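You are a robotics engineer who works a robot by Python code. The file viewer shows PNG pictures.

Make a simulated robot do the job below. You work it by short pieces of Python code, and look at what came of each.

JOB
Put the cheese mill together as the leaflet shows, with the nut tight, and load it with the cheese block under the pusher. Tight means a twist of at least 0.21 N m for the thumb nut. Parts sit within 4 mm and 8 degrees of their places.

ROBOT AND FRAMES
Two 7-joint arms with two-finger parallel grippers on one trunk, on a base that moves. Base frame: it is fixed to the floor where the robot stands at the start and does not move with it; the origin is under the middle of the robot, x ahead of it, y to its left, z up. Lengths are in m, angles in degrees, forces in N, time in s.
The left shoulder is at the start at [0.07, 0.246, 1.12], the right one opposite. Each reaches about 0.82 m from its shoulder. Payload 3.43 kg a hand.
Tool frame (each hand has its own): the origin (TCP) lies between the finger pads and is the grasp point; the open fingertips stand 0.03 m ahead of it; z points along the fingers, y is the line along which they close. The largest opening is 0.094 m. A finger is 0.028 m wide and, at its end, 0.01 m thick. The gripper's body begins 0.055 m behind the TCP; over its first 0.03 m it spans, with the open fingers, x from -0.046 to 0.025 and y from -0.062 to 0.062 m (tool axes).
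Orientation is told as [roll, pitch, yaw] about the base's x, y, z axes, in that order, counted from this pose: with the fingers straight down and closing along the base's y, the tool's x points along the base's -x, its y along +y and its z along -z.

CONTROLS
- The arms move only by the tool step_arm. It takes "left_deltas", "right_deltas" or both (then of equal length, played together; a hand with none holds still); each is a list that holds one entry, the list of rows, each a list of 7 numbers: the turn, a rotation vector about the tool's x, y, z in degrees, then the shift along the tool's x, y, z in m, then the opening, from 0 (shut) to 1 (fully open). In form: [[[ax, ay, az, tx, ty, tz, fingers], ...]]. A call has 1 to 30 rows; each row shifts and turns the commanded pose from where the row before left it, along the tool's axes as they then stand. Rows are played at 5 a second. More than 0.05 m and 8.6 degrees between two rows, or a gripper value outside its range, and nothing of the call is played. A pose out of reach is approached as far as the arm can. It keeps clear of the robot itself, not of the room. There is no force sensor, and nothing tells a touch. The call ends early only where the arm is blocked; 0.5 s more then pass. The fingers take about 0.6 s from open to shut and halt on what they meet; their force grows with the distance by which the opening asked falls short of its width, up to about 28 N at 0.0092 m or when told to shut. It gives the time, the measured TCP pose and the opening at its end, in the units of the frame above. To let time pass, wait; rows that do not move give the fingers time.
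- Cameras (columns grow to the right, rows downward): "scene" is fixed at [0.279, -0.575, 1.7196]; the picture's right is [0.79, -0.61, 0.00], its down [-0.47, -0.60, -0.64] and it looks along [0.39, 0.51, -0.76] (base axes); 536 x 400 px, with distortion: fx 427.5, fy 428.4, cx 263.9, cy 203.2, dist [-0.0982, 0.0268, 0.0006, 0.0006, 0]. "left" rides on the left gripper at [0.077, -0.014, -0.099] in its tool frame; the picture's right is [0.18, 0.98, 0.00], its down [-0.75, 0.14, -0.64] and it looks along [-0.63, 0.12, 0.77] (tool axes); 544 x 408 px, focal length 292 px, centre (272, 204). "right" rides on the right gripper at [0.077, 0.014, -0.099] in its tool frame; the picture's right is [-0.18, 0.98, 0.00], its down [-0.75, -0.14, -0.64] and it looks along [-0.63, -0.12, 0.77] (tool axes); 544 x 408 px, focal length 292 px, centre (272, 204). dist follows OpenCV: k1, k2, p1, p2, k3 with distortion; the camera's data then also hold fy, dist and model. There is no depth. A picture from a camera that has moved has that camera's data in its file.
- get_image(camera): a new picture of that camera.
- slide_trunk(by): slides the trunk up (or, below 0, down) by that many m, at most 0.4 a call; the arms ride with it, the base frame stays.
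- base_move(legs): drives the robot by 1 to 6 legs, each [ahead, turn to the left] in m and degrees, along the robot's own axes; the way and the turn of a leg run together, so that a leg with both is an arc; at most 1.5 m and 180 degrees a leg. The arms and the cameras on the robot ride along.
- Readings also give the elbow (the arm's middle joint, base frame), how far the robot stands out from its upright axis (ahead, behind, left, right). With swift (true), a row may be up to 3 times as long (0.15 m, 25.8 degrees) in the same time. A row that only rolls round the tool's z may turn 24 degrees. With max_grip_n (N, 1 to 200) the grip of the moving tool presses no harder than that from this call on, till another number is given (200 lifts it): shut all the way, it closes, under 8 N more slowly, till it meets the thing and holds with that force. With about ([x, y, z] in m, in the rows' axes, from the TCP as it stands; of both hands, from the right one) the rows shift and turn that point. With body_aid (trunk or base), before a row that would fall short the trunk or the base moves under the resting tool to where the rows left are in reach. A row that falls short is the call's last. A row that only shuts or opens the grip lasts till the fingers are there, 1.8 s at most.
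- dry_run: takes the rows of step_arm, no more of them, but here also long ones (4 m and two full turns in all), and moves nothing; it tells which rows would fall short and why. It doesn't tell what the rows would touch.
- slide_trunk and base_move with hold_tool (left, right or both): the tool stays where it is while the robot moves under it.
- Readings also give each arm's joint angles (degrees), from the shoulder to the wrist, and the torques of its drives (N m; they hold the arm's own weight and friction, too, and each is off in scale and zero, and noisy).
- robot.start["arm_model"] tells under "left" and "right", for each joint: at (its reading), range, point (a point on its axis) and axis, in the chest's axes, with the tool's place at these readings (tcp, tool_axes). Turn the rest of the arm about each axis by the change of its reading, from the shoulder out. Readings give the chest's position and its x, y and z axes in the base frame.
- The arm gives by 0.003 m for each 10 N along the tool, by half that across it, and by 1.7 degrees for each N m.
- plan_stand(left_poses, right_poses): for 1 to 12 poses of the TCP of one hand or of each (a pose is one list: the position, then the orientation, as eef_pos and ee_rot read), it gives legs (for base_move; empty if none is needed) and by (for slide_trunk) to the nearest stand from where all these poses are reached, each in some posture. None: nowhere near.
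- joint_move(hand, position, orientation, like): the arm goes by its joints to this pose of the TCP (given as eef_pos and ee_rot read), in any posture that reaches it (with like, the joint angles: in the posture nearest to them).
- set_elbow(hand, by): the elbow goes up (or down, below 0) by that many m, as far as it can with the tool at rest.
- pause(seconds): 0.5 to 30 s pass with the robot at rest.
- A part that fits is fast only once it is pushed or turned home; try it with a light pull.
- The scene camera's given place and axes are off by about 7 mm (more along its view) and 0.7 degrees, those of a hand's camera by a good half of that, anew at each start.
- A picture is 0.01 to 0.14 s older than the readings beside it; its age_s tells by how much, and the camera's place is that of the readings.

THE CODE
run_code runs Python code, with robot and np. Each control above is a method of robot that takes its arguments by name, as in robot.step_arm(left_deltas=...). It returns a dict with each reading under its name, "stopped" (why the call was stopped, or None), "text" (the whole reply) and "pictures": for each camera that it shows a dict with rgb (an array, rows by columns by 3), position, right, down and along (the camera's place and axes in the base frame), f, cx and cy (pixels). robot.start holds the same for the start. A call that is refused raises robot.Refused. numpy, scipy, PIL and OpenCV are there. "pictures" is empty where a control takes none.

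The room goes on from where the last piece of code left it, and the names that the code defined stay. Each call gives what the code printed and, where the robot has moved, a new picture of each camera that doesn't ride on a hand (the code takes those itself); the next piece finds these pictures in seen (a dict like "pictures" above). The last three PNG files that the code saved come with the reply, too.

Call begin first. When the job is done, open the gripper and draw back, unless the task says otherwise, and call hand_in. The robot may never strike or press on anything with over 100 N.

Request:
begin()

```text
The code runs in /workdir/runs/start0.
clock: 0.0
left_eef_pos: [0.5716, 0.1675, 1.1261]
left_ee_rot: [0.0, 0.0, -0.1]
left_finger_gap: 0.0941
left_joint angles: [147.5, 4.0, 18.9, 70.8, 15.1, -95.0, 45.3]
left_joint torques: [15.33, 1.74, 1.13, -7.85, 0.01, 0.11, -0.16]
left_elbow: [0.2473, 0.2553, 1.3497]
right_eef_pos: [0.34, -0.2535, 1.1667]
right_ee_rot: [0.0, 0.0, 0.0]
right_finger_gap: 0.0941
right_joint angles: [169.6, 61.3, 47.7, 121.2, -1.9, -126.6, 95.5]
right_joint torques: [7.42, -6.87, 5.63, -5.18, 0.08, -0.06, 0.06]
right_elbow: [0.1159, -0.4885, 1.2728]
trunk travel left (down, up): [-0.7, 0.14]
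robot x, y, heading: [0.0025, 0.0036, -0.1]
stands out: [0.631, 0.272, 0.32, 0.567]
chest position: [0.0007, -0.0, 1.1199]
chest axes: [[1.0, 0.0, -0.0001], [0.0, 1.0, 0.0001], [0.0001, -0.0001, 1.0]]
at 0 s; pictures: scene
```

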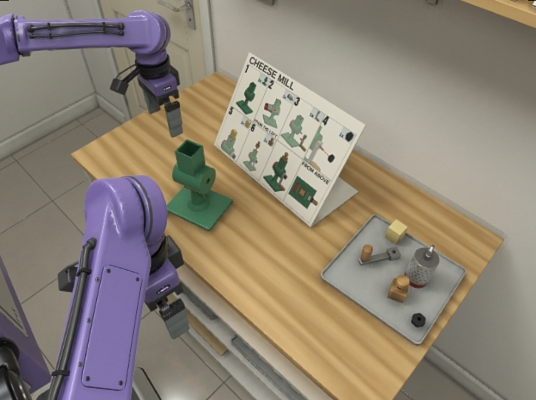

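```python
import cv2, json
from PIL import Image
print({k:(v if k not in('pictures','text') else '') for k,v in robot.start.items()})
def save(rgb,name,s=1,crop=None):
    if crop is not None:
        x0,y0,x1,y1=crop; rgb=rgb[y0:y1,x0:x1]
    im=cv2.resize(np.ascontiguousarray(rgb),None,fx=s,fy=s,interpolation=cv2.INTER_CUBIC)
    Image.fromarray(im).save(name)
r=robot.get_image(camera='scene'); print(r.keys(), r['pictures']['scene'].keys())
sc0=r['pictures']['scene']
save(sc0['rgb'],'s.png',3)
l0=robot.get_image(camera='left')['pictures']['left']; save(l0['rgb'],'l.png',2)
r0=robot.get_image(camera='right')['pictures']['right']; save(r0['rgb'],'r.png',2)
print({k:v for k,v in l0.items() if k!='rgb'})
```

```text
{'stopped': None, 'text': '', 'clock': 0.0, 'left_eef_pos': [0.5716, 0.1675, 1.1261], 'left_ee_rot': [0.0, 0.0, -0.1], 'left_finger_gap': 0.0941, 'left_joint angles': [147.5, 4.0, 18.9, 70.8, 15.1, -95.0, 45.3], 'left_joint torques': [15.33, 1.74, 1.13, -7.85, 0.01, 0.11, -0.16], 'left_elbow': [0.2473, 0.2553, 1.3497], 'right_eef_pos': [0.34, -0.2535, 1.1667], 'right_ee_rot': [0.0, 0.0, 0.0], 'right_finger_gap': 0.0941, 'right_joint angles': [169.6, 61.3, 47.7, 121.2, -1.9, -126.6, 95.5], 'right_joint torques': [7.42, -6.87, 5.63, -5.18, 0.08, -0.06, 0.06], 'right_elbow': [0.1159, -0.4885, 1.2728], 'trunk travel left (down, up)': [-0.7, 0.14], 'robot x, y, heading': [0.0025, 0.0036, -0.1], 'stands out': [0.631, 0.272, 0.32, 0.567], 'chest position': [0.0007, -0.0, 1.1199], 'chest axes': [[1.0, 0.0, -0.0001], [0.0, 1.0, 0.0001], [0.0001, -0.0001, 1.0]], 'pictures': '', 'arm_model': {'left': {'at': [147.54, 4.02, 18.89, 70.82, 15.11, -94.98, 45.31], 'range': [[-66.0, 170.0], [-23.0, 147.0], [-147.0, 147.0], [2.0, 144.0], [-164.0, 164.0], [-164.0, 164.0], [-172.0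, 172.0]], 'point': [[0.0699, 0.1772, 0.0001], [0.0699, 0.2464, 0.0001], [0.1164, 0.2525, 0.0732], [0.2489, 0.2571, 0.2293], [0.3567, 0.232, 0.2379], [0.5708, 0.1679, 0.1958], [0.5709, 0.1679, 0.1408]], 'axis': [[0.0, -1.0, 0.0001], [-0.8439, 0.0, 0.5366], [-0.5353, -0.0701, -0.8418], [0.2377, 0.9438, -0.2298], [-0.9414, 0.2821, 0.1848], [-0.6156, -0.609, 0.5002], [-0.0002, 0.0002, 1.0]], 'slides': [False, False, False, False, False, False, False], 'tcp': [0.5709, 0.1678, 0.0058], 'tool_axes': [[-1.0, -0.0002, -0.0002], [-0.0002, 1.0, -0.0002], [0.0002, -0.0002, -1.0]]}, 'right': {'at': [169.6, 61.33, 47.74, 121.22, -1.91, -126.6, 95.49], 'range': [[-66.0, 170.0], [-23.0, 147.0], [-147.0, 147.0], [2.0, 144.0], [-164.0, 164.0], [-164.0, 164.0], [-172.0, 172.0]], 'point': [[0.0699, -0.177, 0.0001], [0.0699, -0.2462, 0.0001], [0.0774, -0.3224, 0.0411], [0.118, -0.4897, 0.1521], [0.1986, -0.4253, 0.1932], [0.3399, -0.2528, 0.2382], [0.3399, -0.2528, 0.1832]], 'axis': [[0.0, -1.0, 0.0001], [0.9836, 0.0, -0.1804], [0.0865, -0.8773, 0.472], [-0.6216, 0.3227, 0.7138], [0.621, 0.7585, 0.1979], [0.8623, 0.0837, -0.4994], [0.0009, 0.0006, -1.0]], 'slides': [False, False, False, False, False, False, False], 'tcp': [0.34, -0.2527, 0.0482], 'tool_axes': [[-1.0, -0.0006, -0.0009], [-0.0006, 1.0, 0.0006], [0.0009, 0.0006, -1.0]]}}}
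dict_keys(['stopped', 'text', 'taken', 'pictures']) dict_keys(['position', 'right', 'down', 'along', 'f', 'cx', 'cy', 'fy', 'dist', 'model', 'age_s', 'rgb'])
{'position': array([0.4957, 0.1529, 1.2229]), 'right': array([-1.854e-01,  9.827e-01,  8.000e-04]), 'down': array([0.7538, 0.1417, 0.6417]), 'along': array([ 0.6305,  0.1195, -0.7669]), 'f': 291.6, 'cx': 272.0, 'cy': 204.0, 'age_s': 0.076}
at 0 s; pictures: s.png, l.png, r.png
```

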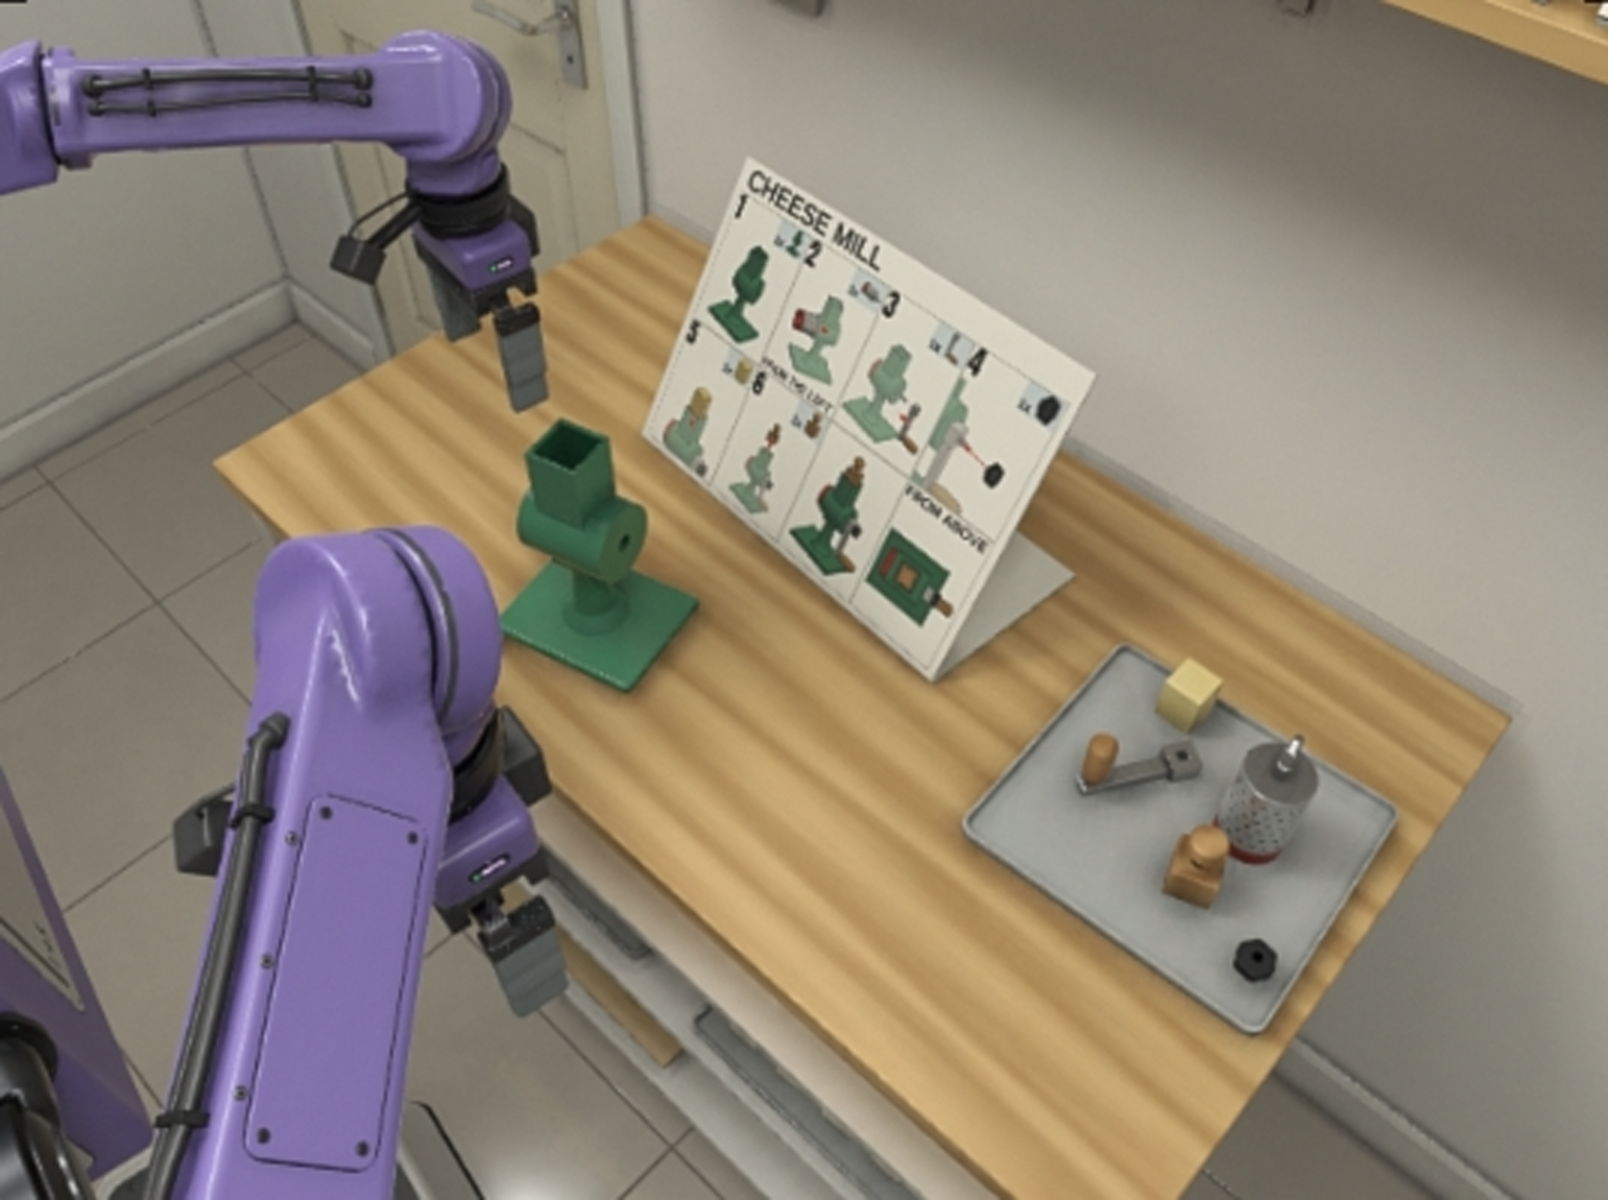

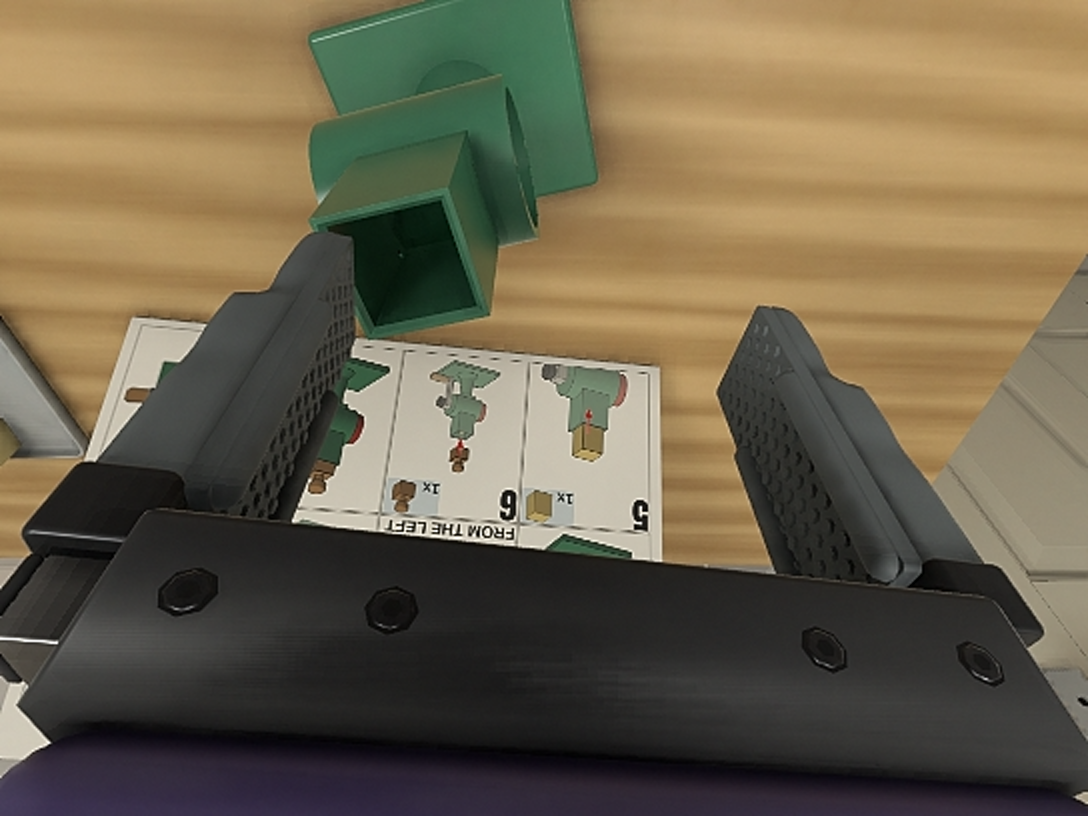

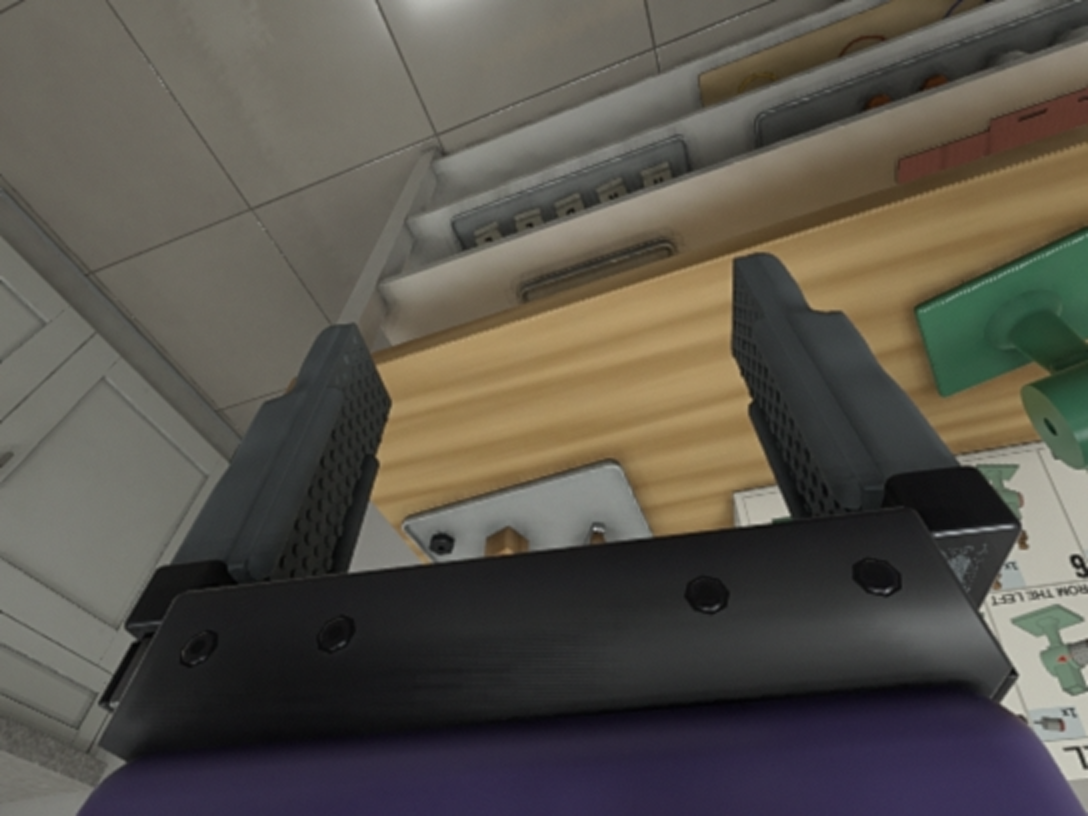

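```python
from scipy.spatial.transform import Rotation as Rot
R0=np.diag([-1.,1,-1])
def rpy2R(rpy): return Rot.from_euler('xyz',rpy,degrees=True).as_matrix()@R0
def R2rpy(R): return Rot.from_matrix(R@R0.T).as_euler('xyz',degrees=True)
def camK(c): return np.array([[c['f'],0,c['cx']],[0,c.get('fy',c['f']),c['cy']],[0,0,1.]])
def camR(c):
    M=np.array([c['right'],c['down'],c['along']],float).T
    u,s,vt=np.linalg.svd(M); return u@vt
def ray(c,uv):
    d=np.array(c.get('dist',[0,0,0,0,0]),float)
    p=cv2.undistortPoints(np.array([[uv]],float),camK(c),d)[0,0]
    v=camR(c)@np.array([p[0],p[1],1]); return np.array(c['position'],float),v/np.linalg.norm(v)
def proj(c,P):
    P=np.atleast_2d(np.array(P,float)); q=(P-np.array(c['position']))@camR(c)
    d=np.array(c.get('dist',[0,0,0,0,0]),float)
    return cv2.projectPoints(q,np.zeros(3),np.zeros(3),camK(c),d)[0][:,0]
def tri(obs):
    A=np.zeros((3,3));b=np.zeros(3)
    for c,uv in obs:
        o,v=ray(c,uv);M=np.eye(3)-np.outer(v,v);A+=M;b+=M@o
    P=np.linalg.solve(A,b)
    return P,[np.round(proj(c,P)[0]-uv,1) for c,uv in obs]
def onz(c,uv,z):
    o,v=ray(c,uv);return o+v*(z-o[2])/v[2]
np.set_printoptions(precision=4,suppress=True,linewidth=160)
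# base plate corners
print(tri([(sc0,(698/3,600/3)),(r0,(940/2,395/2))]))
print(tri([(sc0,(629/3,686/3)),(r0,(917/2,307/2)),(l0,(310/2,38/2))]))
print('leaflet BL',tri([(sc0,(643/3,435/3)),(l0,(660/2,366/2))]))
print('leaflet BR',tri([(sc0,(934/3,680/3)),(l0,(133/2,318/2)),(r0,(735/2,492/2))]))
print('chute',tri([(sc0,(561/3,419/3)),(l0,(490/2,315/2))]))
print('chute',tri([(sc0,(527/3,454/3)),(l0,(447/2,190/2))]))
print('chute',tri([(sc0,(574/3,474/3)),(l0,(311/2,220/2))]))
print('chute',tri([(sc0,(608/3,437/3)),(l0,(371/2,338/2))]))
print('nut',tri([(sc0,(1256/3,957/3)),(r0,(441/2,544/2))]))
```

```text
(array([0.6728, 0.0703, 0.8371]), [array([0.7, 1.3]), array([2.5, 0.6])])
(array([0.5717, 0.0311, 0.8317]), [array([0.5, 1.4]), array([2.7, 0.4]), array([-0.3,  0.5])])
leaflet BL (array([0.7617, 0.3028, 0.8244]), [array([-0.2,  0.4]), array([-0. ,  0.9])])
leaflet BR (array([ 0.7889, -0.1181,  0.8263]), [array([0. , 0.1]), array([ 0.6, -0.9]), array([0. , 0.8])])
chute (array([0.6085, 0.1541, 1.0353]), [array([ 0.2, -0.3]), array([ 0. , -1.2])])
chute (array([0.5659, 0.1349, 1.0352]), [array([ 0.2, -0.1]), array([ 0.1, -0.8])])
chute (array([0.5833, 0.0919, 1.0362]), [array([ 0.3, -0.3]), array([ 0.1, -1.3])])
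chute (array([0.6262, 0.1112, 1.0366]), [array([ 0.2, -0.2]), array([-0. , -0.9])])
nut (array([ 0.802 , -0.4636,  0.8373]), [array([ 0. , -0.4]), array([-0.2, -0.2])])
at 0 s; pictures: none, as the robot has not moved
```

```python
S={}
def upd(r):
    for k,v in r.items():
        if k not in('pictures','text'): S[k]=v
    return r
upd(robot.start)
def pose(h): return np.array(S[h+'_eef_pos']),rpy2R(S[h+'_ee_rot'])
CMD={h:pose(h) for h in('left','right')}
GR={'left':1.,'right':1.}
def mkrows(p,R,p1,R1,g,step=0.03,ang=7.,n=None):
    w=Rot.from_matrix(R.T@R1).as_rotvec()
    if n is None: n=int(max(1,np.ceil(np.linalg.norm(p1-p)/step-1e-9),np.ceil(np.degrees(np.linalg.norm(w))/ang-1e-9)))
    rows=[];Rc=R.copy();dR=Rot.from_rotvec(w/n).as_matrix()
    for i in range(n):
        rows.append([*map(float,np.degrees(w/n)),*map(float,Rc.T@((p1-p)/n)),float(g)]);Rc=Rc@dR
    return rows
def report(h):
    p,R=pose(h);pc,Rc=CMD[h]
    print(h,'pos',p,'rot',S[h+'_ee_rot'],'gap',S[h+'_finger_gap'],'err mm',np.round((p-pc)*1000,1),'deg',np.round(np.degrees(Rot.from_matrix(R@Rc.T).as_rotvec()),1),'q',S[h+'_joint angles'])
def play(h,rows,**kw):
    for i in range(0,len(rows),30):
        r=upd(robot.step_arm(**{h+'_deltas':[rows[i:i+30]]},**kw))
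        if r['stopped']:
            print('STOPPED',r['stopped']);print(r['text']);return r
    return r
def go(h,p1=None,R1=None,g=None,step=0.03,ang=7.,quiet=False,**kw):
    p,R=CMD[h]
    p1=p if p1 is None else np.array(p1,float)
    if R1 is None:R1=R
    elif np.shape(R1)==(3,):R1=rpy2R(R1)
    if g is not None:GR[h]=g
    r=play(h,mkrows(p,R,p1,R1,GR[h],step,ang),**kw)
    CMD[h]=pose(h) if r['stopped'] else (p1,R1)
    if not quiet:report(h)
    return r
def dry(h,wps):
    p,R=CMD[h];rows=[]
    for p1,R1 in wps:
        p1=np.array(p1,float)
        if np.shape(R1)==(3,):R1=rpy2R(R1)
        rows+=mkrows(p,R,p1,R1,GR[h],n=1);p,R=p1,R1
    r=robot.dry_run(**{h+'_deltas':[rows]});print(r['text']);return r
PIC={}
def pic(cam,name,s=2,crop=None,flip=False):
    c=robot.get_image(camera=cam)['pictures'][cam];PIC[name]=c
    if cam!='scene': c['tool']=pose(cam)
    rgb=c['rgb']
    save(rgb[::-1,::-1] if flip else rgb,name+'.png',s,crop);return c
dry('left',[([0.62,0.10,1.17],[0,-30,0])])
r=go('left',[0.62,0.10,1.17],[0,-30,0]);print(r['text'])
pic('left','lf1',3,flip=True);
```

```text
every row is in reach
left pos [0.6208 0.1008 1.1693] rot [-0.1, -30.0, 0.2] gap 0.0941 err mm [ 0.8  0.8 -0.7] deg [-0.1 -0.   0.1] q [156.4, -4.9, 18.7, 77.8, 0.0, -59.1, 41.4]
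clock: 1.6
left_eef_pos: [0.6208, 0.1008, 1.1693]
left_ee_rot: [-0.1, -30.0, 0.2]
left_finger_gap: 0.0941
left_joint angles: [156.4, -4.9, 18.7, 77.8, 0.0, -59.1, 41.4]
left_joint torques: [14.1, 4.14, -0.6, -8.45, -0.24, 0.41, -0.12]
left_elbow: [0.2091, 0.2114, 1.3757]
right_eef_pos: [0.3403, -0.2534, 1.1666]
right_ee_rot: [0.0, 0.0, 0.0]
right_finger_gap: 0.0941
right_joint angles: [169.6, 61.3, 47.7, 121.2, -1.9, -126.6, 95.5]
right_joint torques: [7.7, -6.39, 5.67, -5.3, 0.08, 0.0, 0.03]
right_elbow: [0.1159, -0.4885, 1.2728]
left joints allow a turn about the tool's z of: [250.0, -80.0]
trunk travel left (down, up): [-0.7, 0.14]
robot x, y, heading: [0.0025, 0.0036, -0.1]
stands out: [0.648, 0.272, 0.309, 0.567]
chest position: [0.0009, 0.0002, 1.1199]
chest axes: [[1.0, 0.0, -0.0003], [0.0, 1.0, -0.0001], [0.0003, 0.0001, 1.0]]
at 2 s; pictures: scene, lf1.png
```

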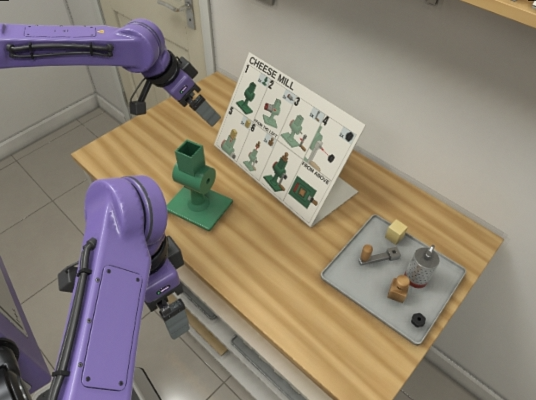

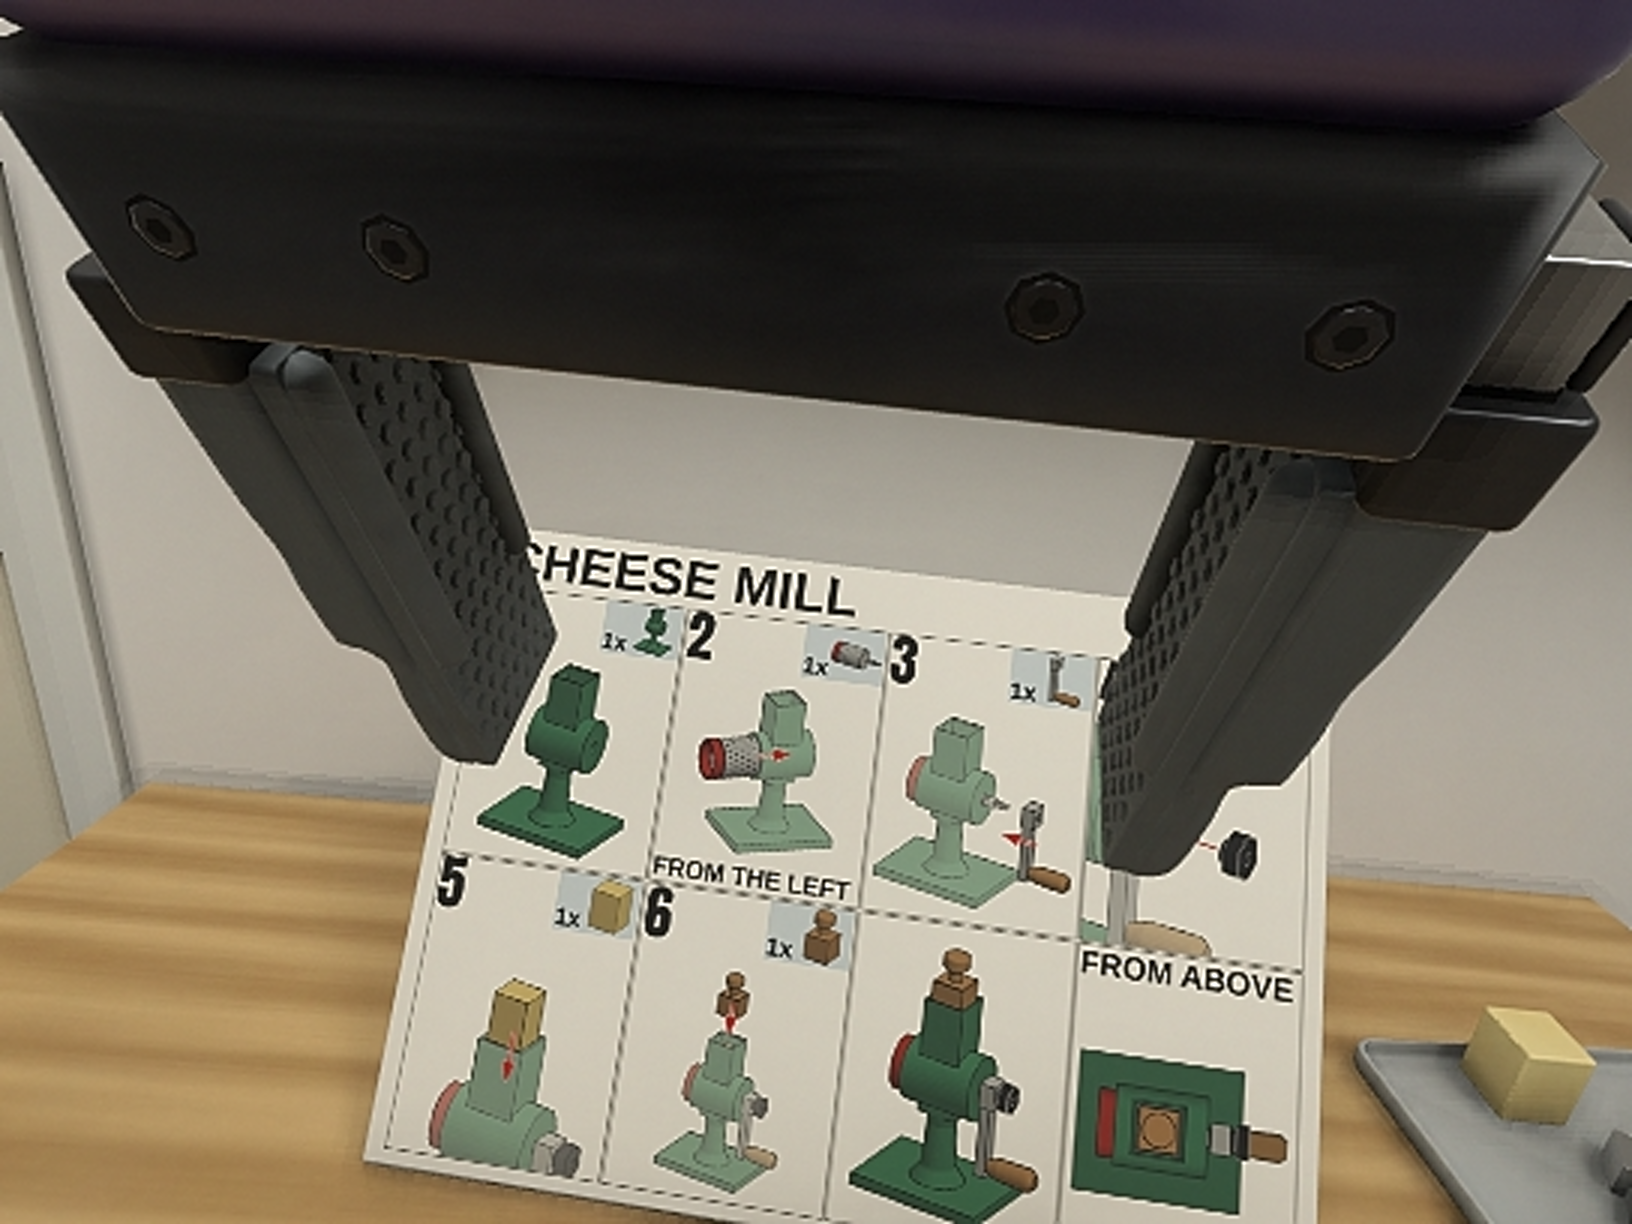

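```python
def unflip(u,v,s): return (544-u/s-0.5,408-v/s-0.5)
lf=PIC['lf1']
print(tri([(sc0,(643/3,435/3)),(lf,unflip(364,1162,3)),(l0,(660/2,366/2))]))
print('4/from above line right',tri([(sc0,(1004/3,527/3)),(lf,unflip(1302,972,3))]))
print('num 3',tri([(sc0,(891/3,304/3)),(lf,unflip(903,660,3))]))
print('L end',tri([(sc0,(878/3,270/3)),(lf,unflip(854,615,3))]))
print('cheese top',tri([(sc0,(1192/3,680/3)),(lf,unflip(1540,1035,3))]))
```

```text
(array([0.7604, 0.3014, 0.8242]), [array([-0.3,  0.9]), array([0.6, 2.5]), array([-0.6,  0. ])])
4/from above line right (array([ 0.8598, -0.1045,  0.9509]), [array([-1.4,  3.2]), array([2. , 6.8])])
num 3 (array([0.9024, 0.0919, 1.0482]), [array([0. , 0.6]), array([0.4, 1. ])])
L end (array([0.9097, 0.1189, 1.065 ]), [array([0.1, 0.6]), array([0.4, 0.9])])
cheese top (array([ 0.9312, -0.2747,  0.8738]), [array([-0.2,  0.3]), array([0.2, 0.6])])
at 2 s; pictures: none, as the robot has not moved
```

```python
go('left',[0.75,0.0,1.10],[0,-30,0])
pic('left','lf2',3,flip=True)
go('left',[0.74,0.17,1.10],[0,-30,0])
pic('left','lf3',3,flip=True)
go('left',[0.74,0.0,1.08],[0,-10,0])
pic('left','lf4',3,flip=True);
```

```text
left pos [0.7258 0.0168 1.1125] rot [0.0, -30.0, 0.2] gap 0.0941 err mm [-24.2  16.8  12.5] deg [-0.  -0.   0.2] q [112.9, -19.2, 20.4, 13.3, 0.3, -84.3, 49.2]
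left pos [0.7166 0.1864 1.1114] rot [0.0, -30.0, 0.1] gap 0.0941 err mm [-23.4  16.4  11.4] deg [0.  0.  0.1] q [136.1, 0.8, 13.1, 57.7, -1.3, -58.4, 29.7]
left pos [0.7169 0.0912 1.1008] rot [0.0, -18.7, 0.4] gap 0.0941 err mm [-23.1  91.2  20.8] deg [ 0.  -8.7  0.4] q [111.4, -11.7, 24.8, 12.5, 5.1, -97.6, 46.9]
at 7 s; pictures: scene, lf2.png, lf3.png, lf4.png
```

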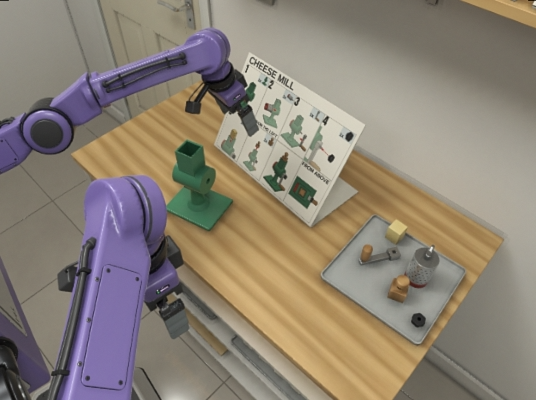

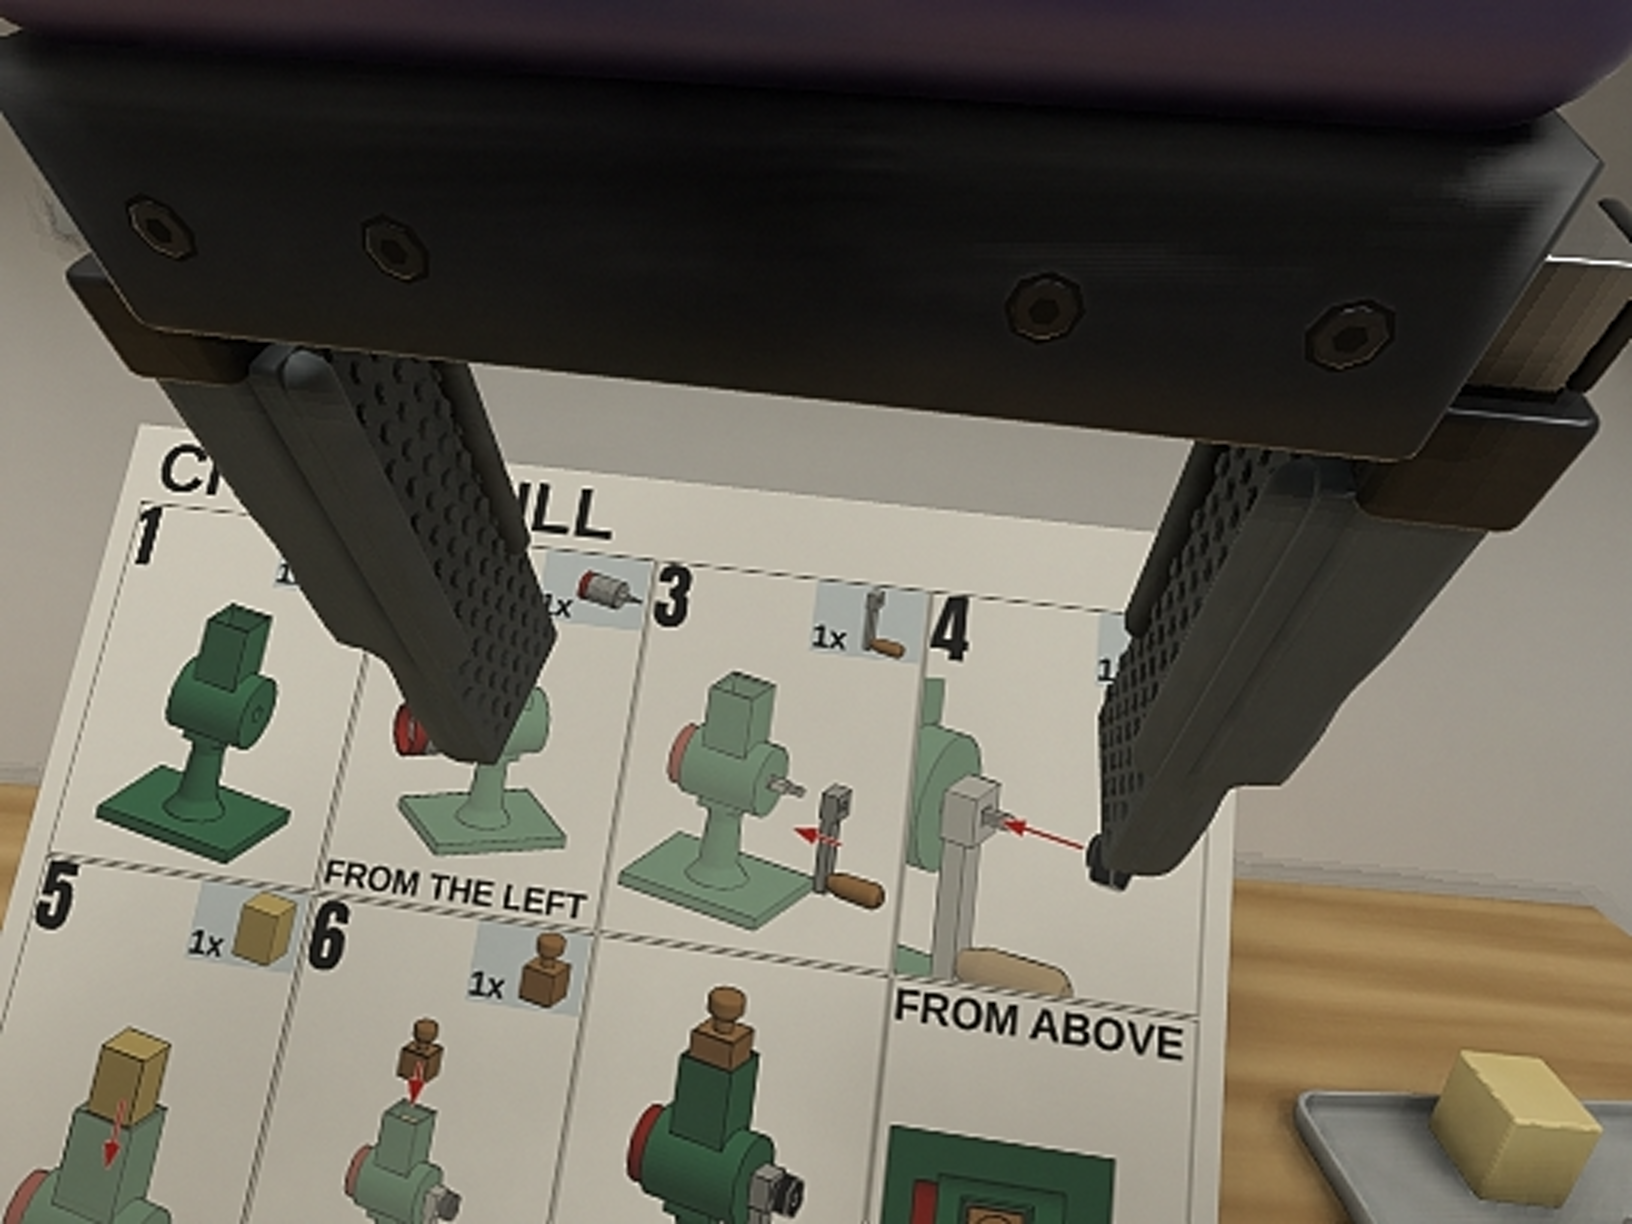

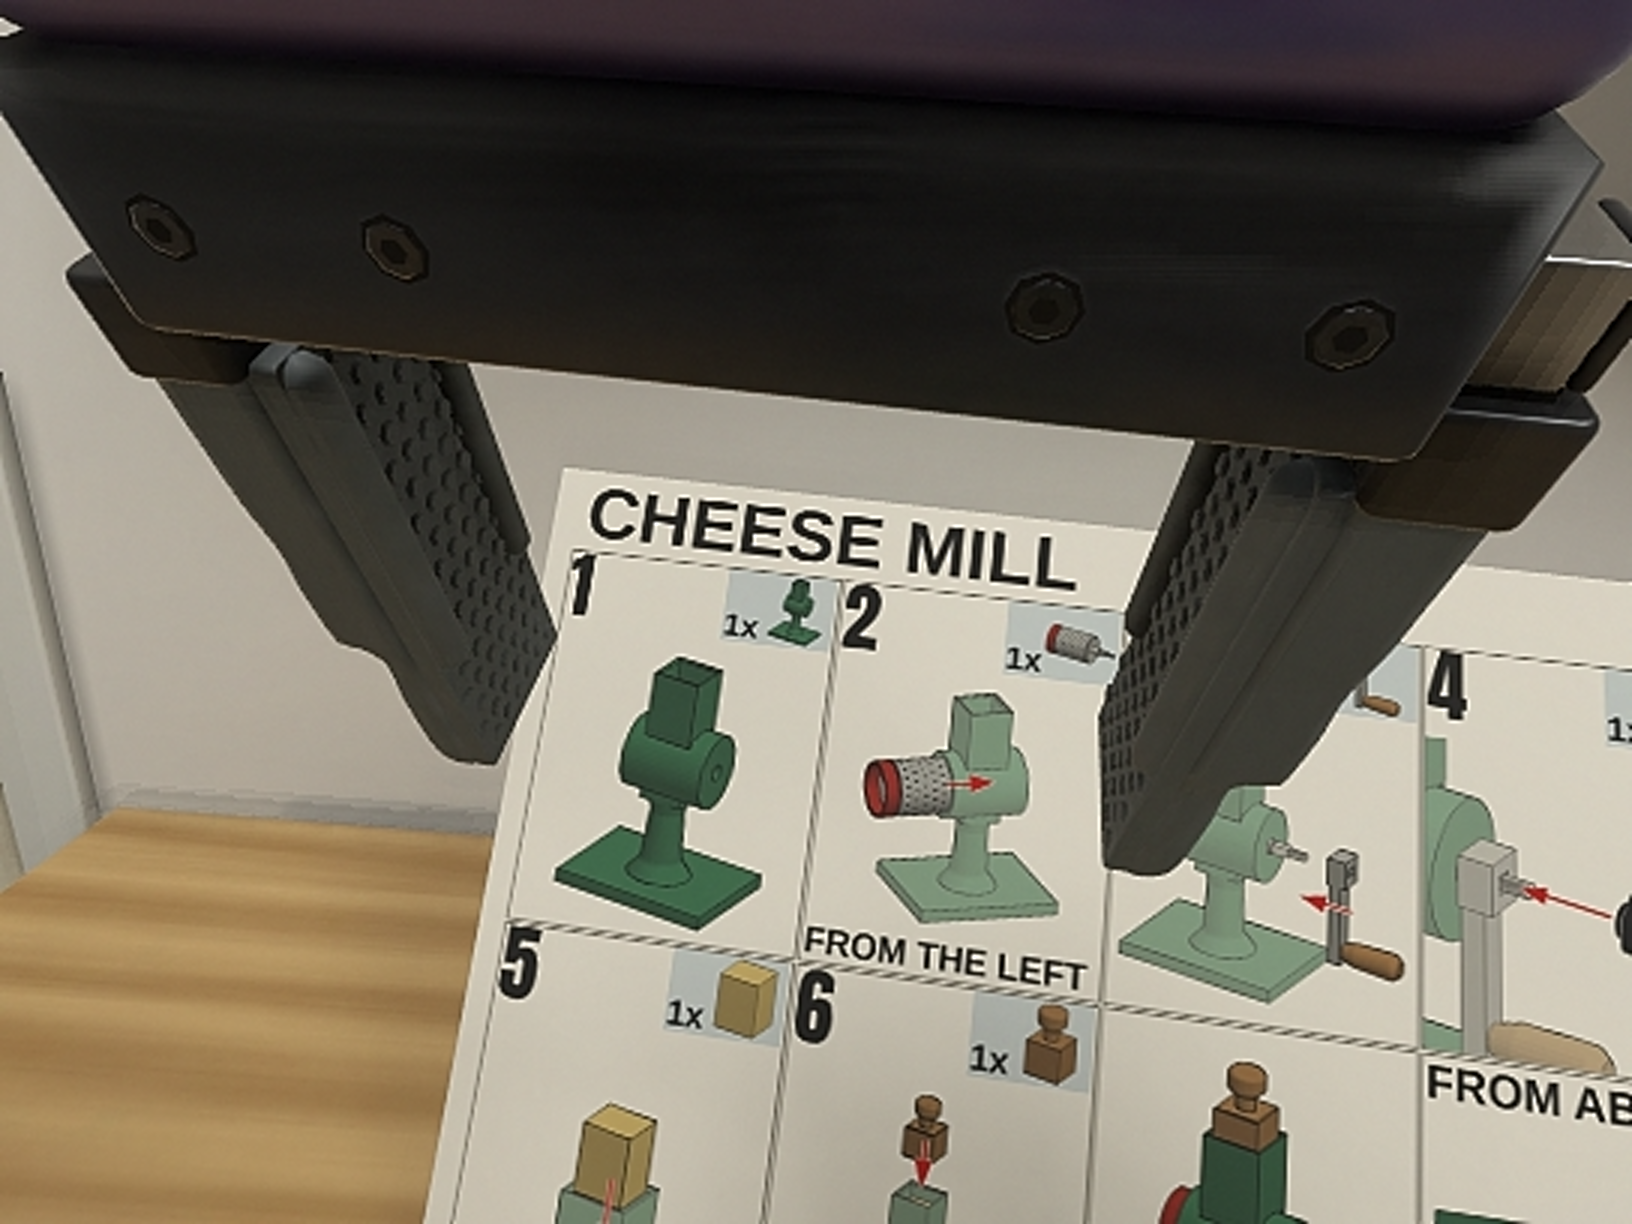

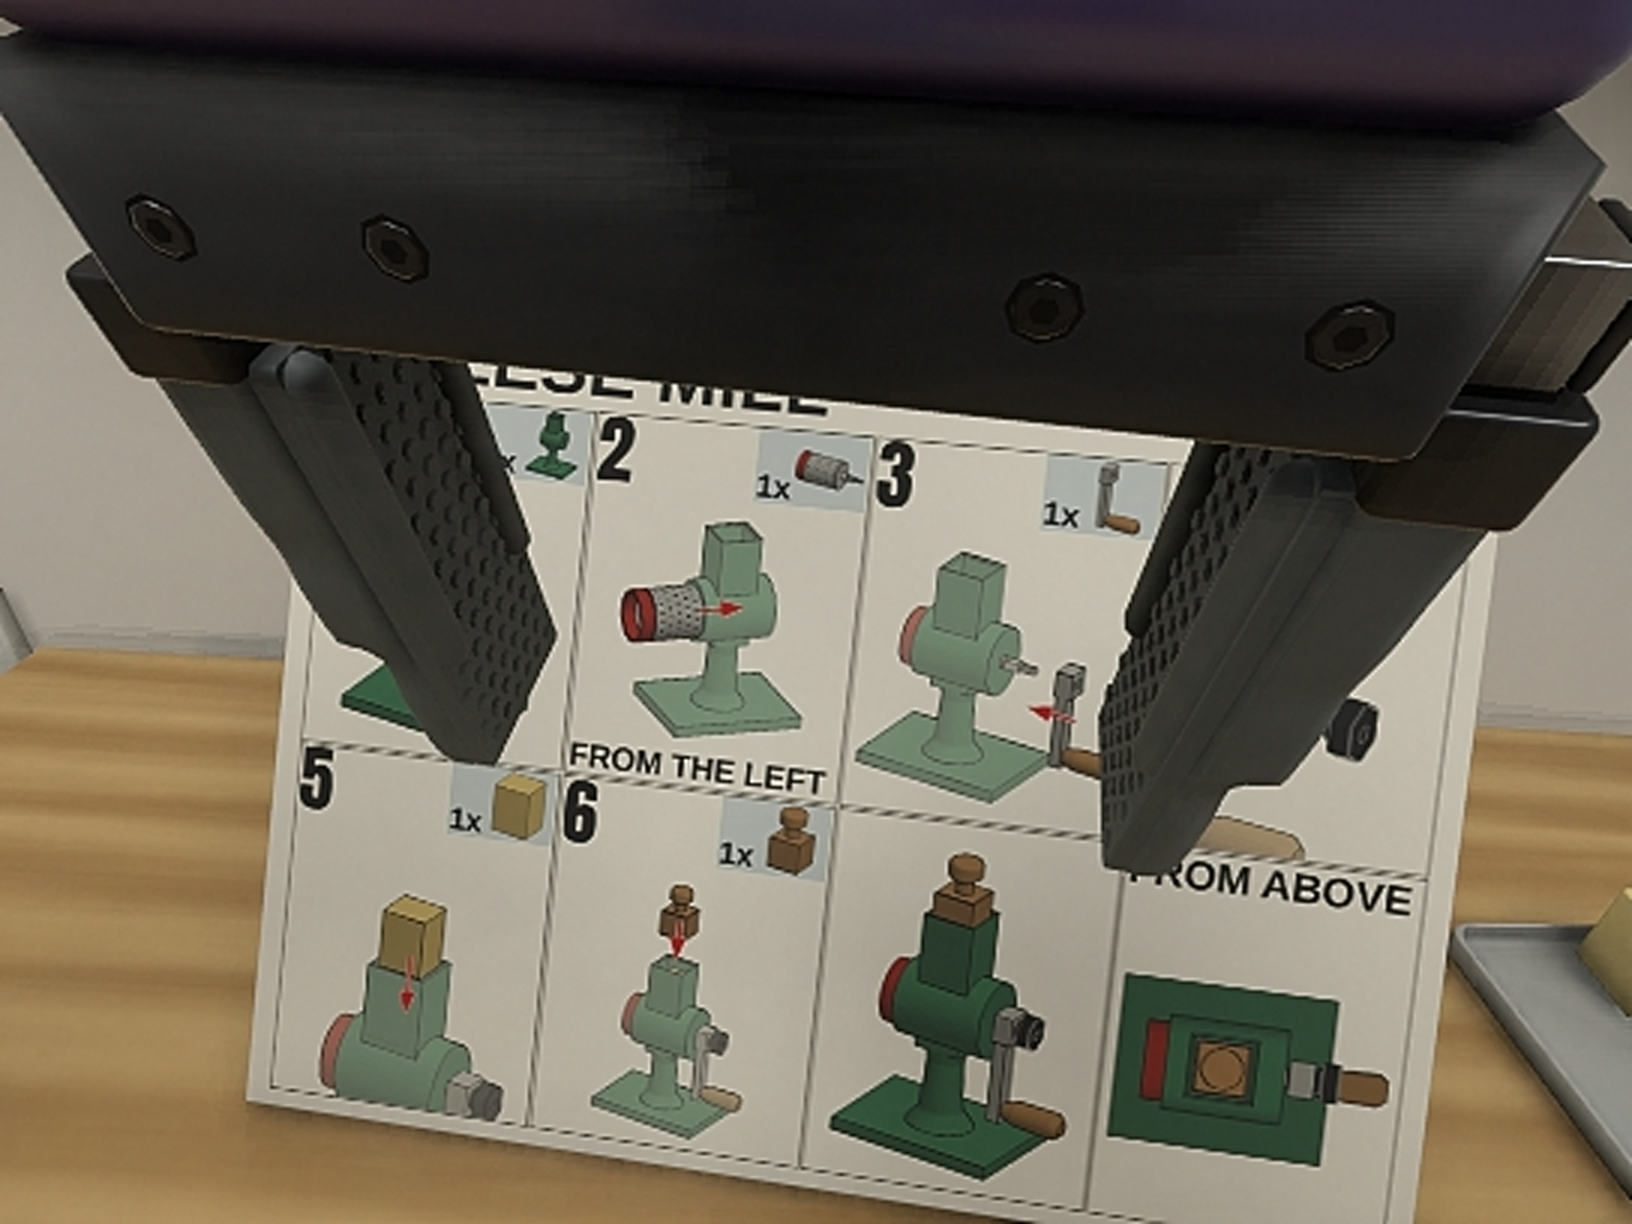

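```python
import time
def play(h,rows,**kw):
    for i in range(0,len(rows),30):
        r=upd(robot.step_arm(**{h+'_deltas':[rows[i:i+30]]},**kw))
        extra=[l for l in r['text'].split('\n') if not any(l.startswith(k) for k in('clock','left_','right_','trunk travel','robot x','stands out','chest ','left joints allow','right joints allow'))]
        if extra: print('NOTE',extra)
        r['short']=bool(r['stopped']) or any(('short' in l or 'reach' in l) for l in extra)
        if r['short']:
            print('STOPPED',r['stopped']);return r
    return r
def go(h,p1=None,R1=None,g=None,step=0.03,ang=7.,quiet=False,**kw):
    p,R=CMD[h]
    p1=p if p1 is None else np.array(p1,float)
    if R1 is None:R1=R
    elif np.shape(R1)==(3,):R1=rpy2R(R1)
    if g is not None:GR[h]=g
    r=play(h,mkrows(p,R,p1,R1,GR[h],step,ang),**kw)
    CMD[h]=(p1,R1)
    if not quiet:report(h)
    if r['short'] or np.linalg.norm(pose(h)[0]-p1)>0.012:
        CMD[h]=pose(h);raise RuntimeError('fell short')
    return r
CMD['left']=pose('left')
go('left',[0.6,0.15,1.15],[0,0,0])
for n,uv in dict(tFL=(214,463),tBL=(650,217),tBR=(1510,717),tF=(1060,1198),tR=(1178,1198),tray1=(963,825),tray2=(1122,645),tray3=(1397,815),tray4=(1257,1035)).items():
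    print(n,onz(sc0,np.array(uv)/3,0.825))
for n,uv in dict(drum=(1248,848),pusher=(1192,890),hub=(1180,772),handle=(1092,785),cheese=(1186,712),nut=(1255,965)).items():
    print(n,onz(sc0,np.array(uv)/3,0.83))
print(robot.plan_stand(right_poses=[[0.93,-0.275,0.87,0,0,0],[0.9,-0.38,0.9,0,0,0],[0.8,-0.46,0.86,0,0,0]])['text'])
```

```text
left pos [0.5985 0.1489 1.1492] rot [-0.3, -0.2, -0.2] gap 0.0941 err mm [-1.5 -1.1 -0.8] deg [-0.3 -0.2 -0.2] q [140.6, 1.2, 21.8, 55.8, 18.9, -105.4, 50.2]
tFL [0.3886 0.5449 0.825 ]
tBL [0.9917 0.637  0.825 ]
tBR [ 1.1638 -0.4596  0.825 ]
tF [ 0.5682 -0.4944  0.825 ]
tR [ 0.6304 -0.5444  0.825 ]
tray1 [ 0.7113 -0.2402  0.825 ]
tray2 [ 0.9498 -0.1915  0.825 ]
tray3 [ 0.9992 -0.4553  0.825 ]
tray4 [ 0.7613 -0.5031  0.825 ]
drum [ 0.8738 -0.3984  0.83  ]
pusher [ 0.81   -0.3951  0.83  ]
hub [ 0.885  -0.3161  0.83  ]
handle [ 0.8179 -0.2796  0.83  ]
cheese [ 0.9356 -0.2784  0.83  ]
nut [ 0.8   -0.467  0.83 ]
legs: [[0.0, -33.7], [0.2704, 0.0], [0.0, 63.7]]
by: 0.0
at 8 s; pictures: scene
```

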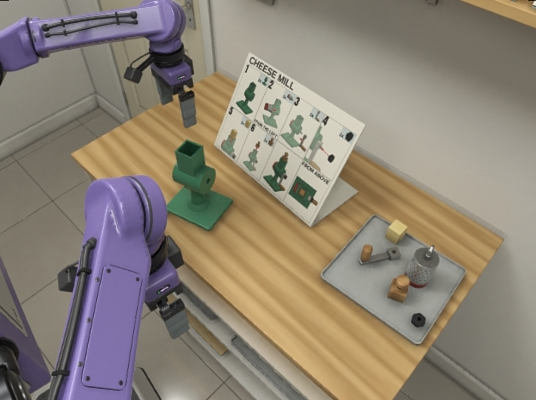

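```python
from scipy.optimize import least_squares
AM=robot.start['arm_model']
def fk(h,q,full=False):
    m=AM[h];T=np.eye(4);pts=[]
    for a,p,ax,qi in zip(m['at'],m['point'],m['axis'],q):
        ax=np.array(ax)/np.linalg.norm(ax);p=np.array(p)
        pts.append((T[:3,:3]@p+T[:3,3],T[:3,:3]@ax))
        Ri=Rot.from_rotvec(ax*np.radians(qi-a)).as_matrix();Ti=np.eye(4);Ti[:3,:3]=Ri;Ti[:3,3]=p-Ri@p
        T=T@Ti
    p=T[:3,:3]@np.array(m['tcp'])+T[:3,3];R=T[:3,:3]@np.array(m['tool_axes']).T
    return (p,R,pts) if full else (p,R)
def chest(): return np.array(S['chest position']),np.array(S['chest axes']).T
for h in('left','right'):
    p,R=fk(h,S[h+'_joint angles']);cp,cR=chest();print(cp+cR@p,R2rpy(cR@R),pose(h)[0])
def Rz(a): return Rot.from_euler('z',a,degrees=True).as_matrix()
def Rax(ax,a): return Rot.from_rotvec(np.array(ax,float)/np.linalg.norm(ax)*np.radians(a)).as_matrix()
def ik(h,p,R,q0,ch=None,it=60):
    cp,cR=ch or chest();pt=cR.T@(np.array(p)-cp);Rt=cR.T@R
    rg=np.array(AM[h]['range']);q=np.clip(np.array(q0,float),rg[:,0]+2,rg[:,1]-2)
    for i in range(it):
        pc,Rc,pts=fk(h,q,True)
        e=np.r_[pt-pc,0.2*Rot.from_matrix(Rt@Rc.T).as_rotvec()]
        if np.linalg.norm(e)<2e-4:break
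        J=np.array([np.r_[np.cross(a,pc-o),0.2*a] for o,a in pts]).T
        for k in range(3):
            dq=np.degrees(J.T@np.linalg.solve(J@J.T+1e-4*np.eye(6),e))
            bad=((q<=rg[:,0]+2.01)&(dq<0))|((q>=rg[:,1]-2.01)&(dq>0))
            if not bad.any():break
            J[:,bad]=0
        dq*=min(1,15/max(1e-9,abs(dq).max()))
        q=np.clip(q+dq,rg[:,0]+2,rg[:,1]-2)
    return q,np.linalg.norm(e),cp+cR@pts[3][0]
dry('right',[([0.36,-0.25,1.10],[0,35,0])])
```

```text
[0.5992 0.1485 1.1506] [-0.1878 -0.0983 -0.2821] [0.5985 0.1489 1.1492]
[ 0.3414 -0.2531  1.1689] [ 0.024  -0.0036 -0.0374] [ 0.3405 -0.2536  1.1665]
every row is in reach
at 8 s; pictures: scene
```

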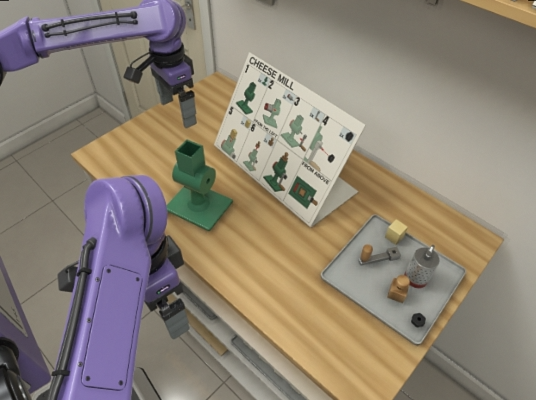

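```python
go('right',[0.36,-0.25,1.10],[0,35,0])
pic('right','base',2,flip=True);
```

```text
right pos [ 0.3575 -0.2478  1.1031] rot [0.1, 34.9, 0.3] gap 0.0941 err mm [-2.5  2.2  3.1] deg [ 0.1 -0.1  0.2] q [148.7, 47.4, 41.7, 107.0, 20.9, -139.0, 95.9]
at 10 s; pictures: scene, base.png
```

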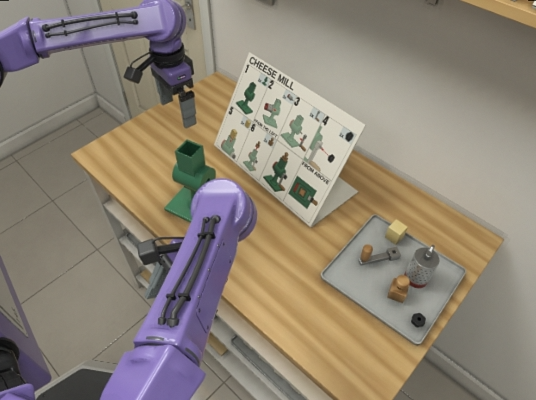

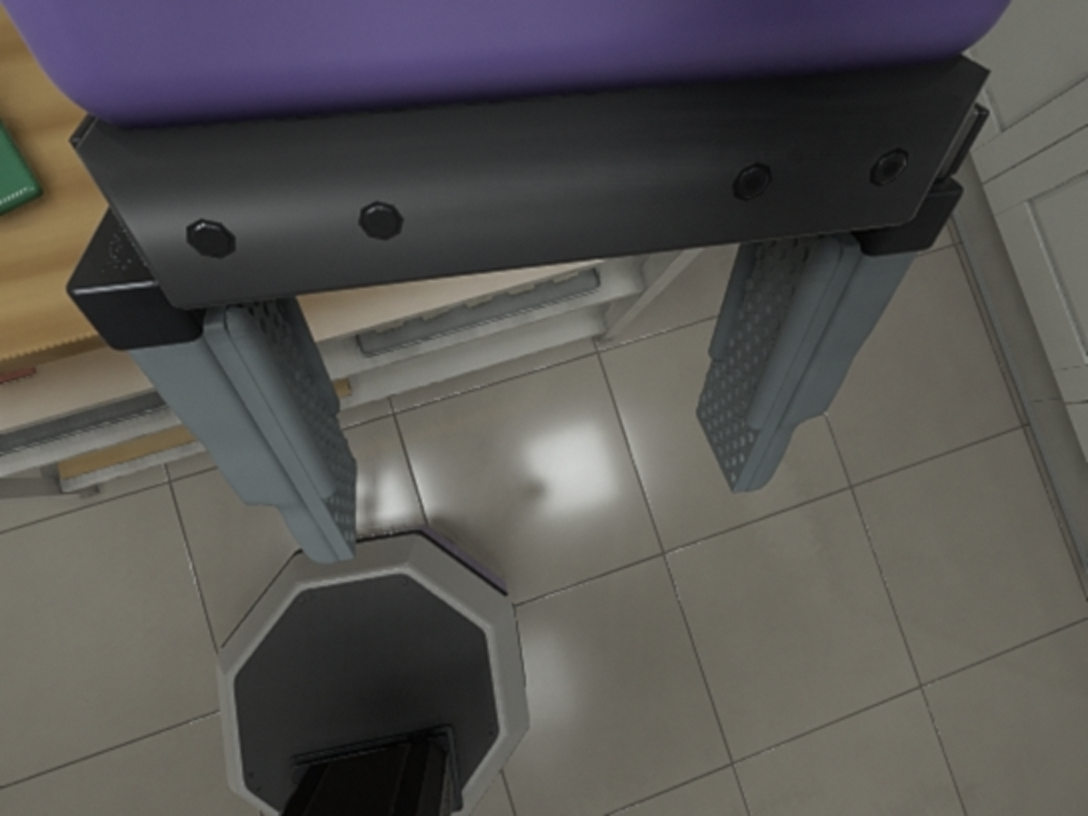

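```python
b=PIC['base']
for z in(0.15,0.25,0.3):
    print(z,[np.round(onz(b,unflip(u,v,2),z)[:2],3) for u,v in[(300,550),(425,529),(512,596),(528,730),(220,650),(228,780)]])
print([np.round(onz(b,unflip(u,v,2),0)[:2],3) for u,v in[(606,340),(80,497),(390,397),(597,350)]])
print(tri([(b,unflip(606,340,2)),(r0,(437/2,150/2))]))
```

```text
0.15 [array([0.248, 0.103]), array([ 0.25 , -0.114]), array([ 0.107, -0.251]), array([-0.126, -0.246]), array([0.104, 0.252]), array([-0.108,  0.26 ])]
0.25 [array([0.258, 0.072]), array([ 0.259, -0.125]), array([ 0.13 , -0.249]), array([-0.082, -0.245]), array([0.127, 0.207]), array([-0.066,  0.214])]
0.3 [array([0.263, 0.057]), array([ 0.264, -0.131]), array([ 0.142, -0.249]), array([-0.059, -0.244]), array([0.138, 0.184]), array([-0.044,  0.191])]
[array([ 0.576, -0.533]), array([0.402, 0.545]), array([ 0.515, -0.062]), array([ 0.556, -0.51 ])]
(array([ 0.5475, -0.493 ,  0.1474]), [array([ 0.9, -0.4]), array([-0.9,  0.6])])
at 10 s; pictures: none, as the robot has not moved
```

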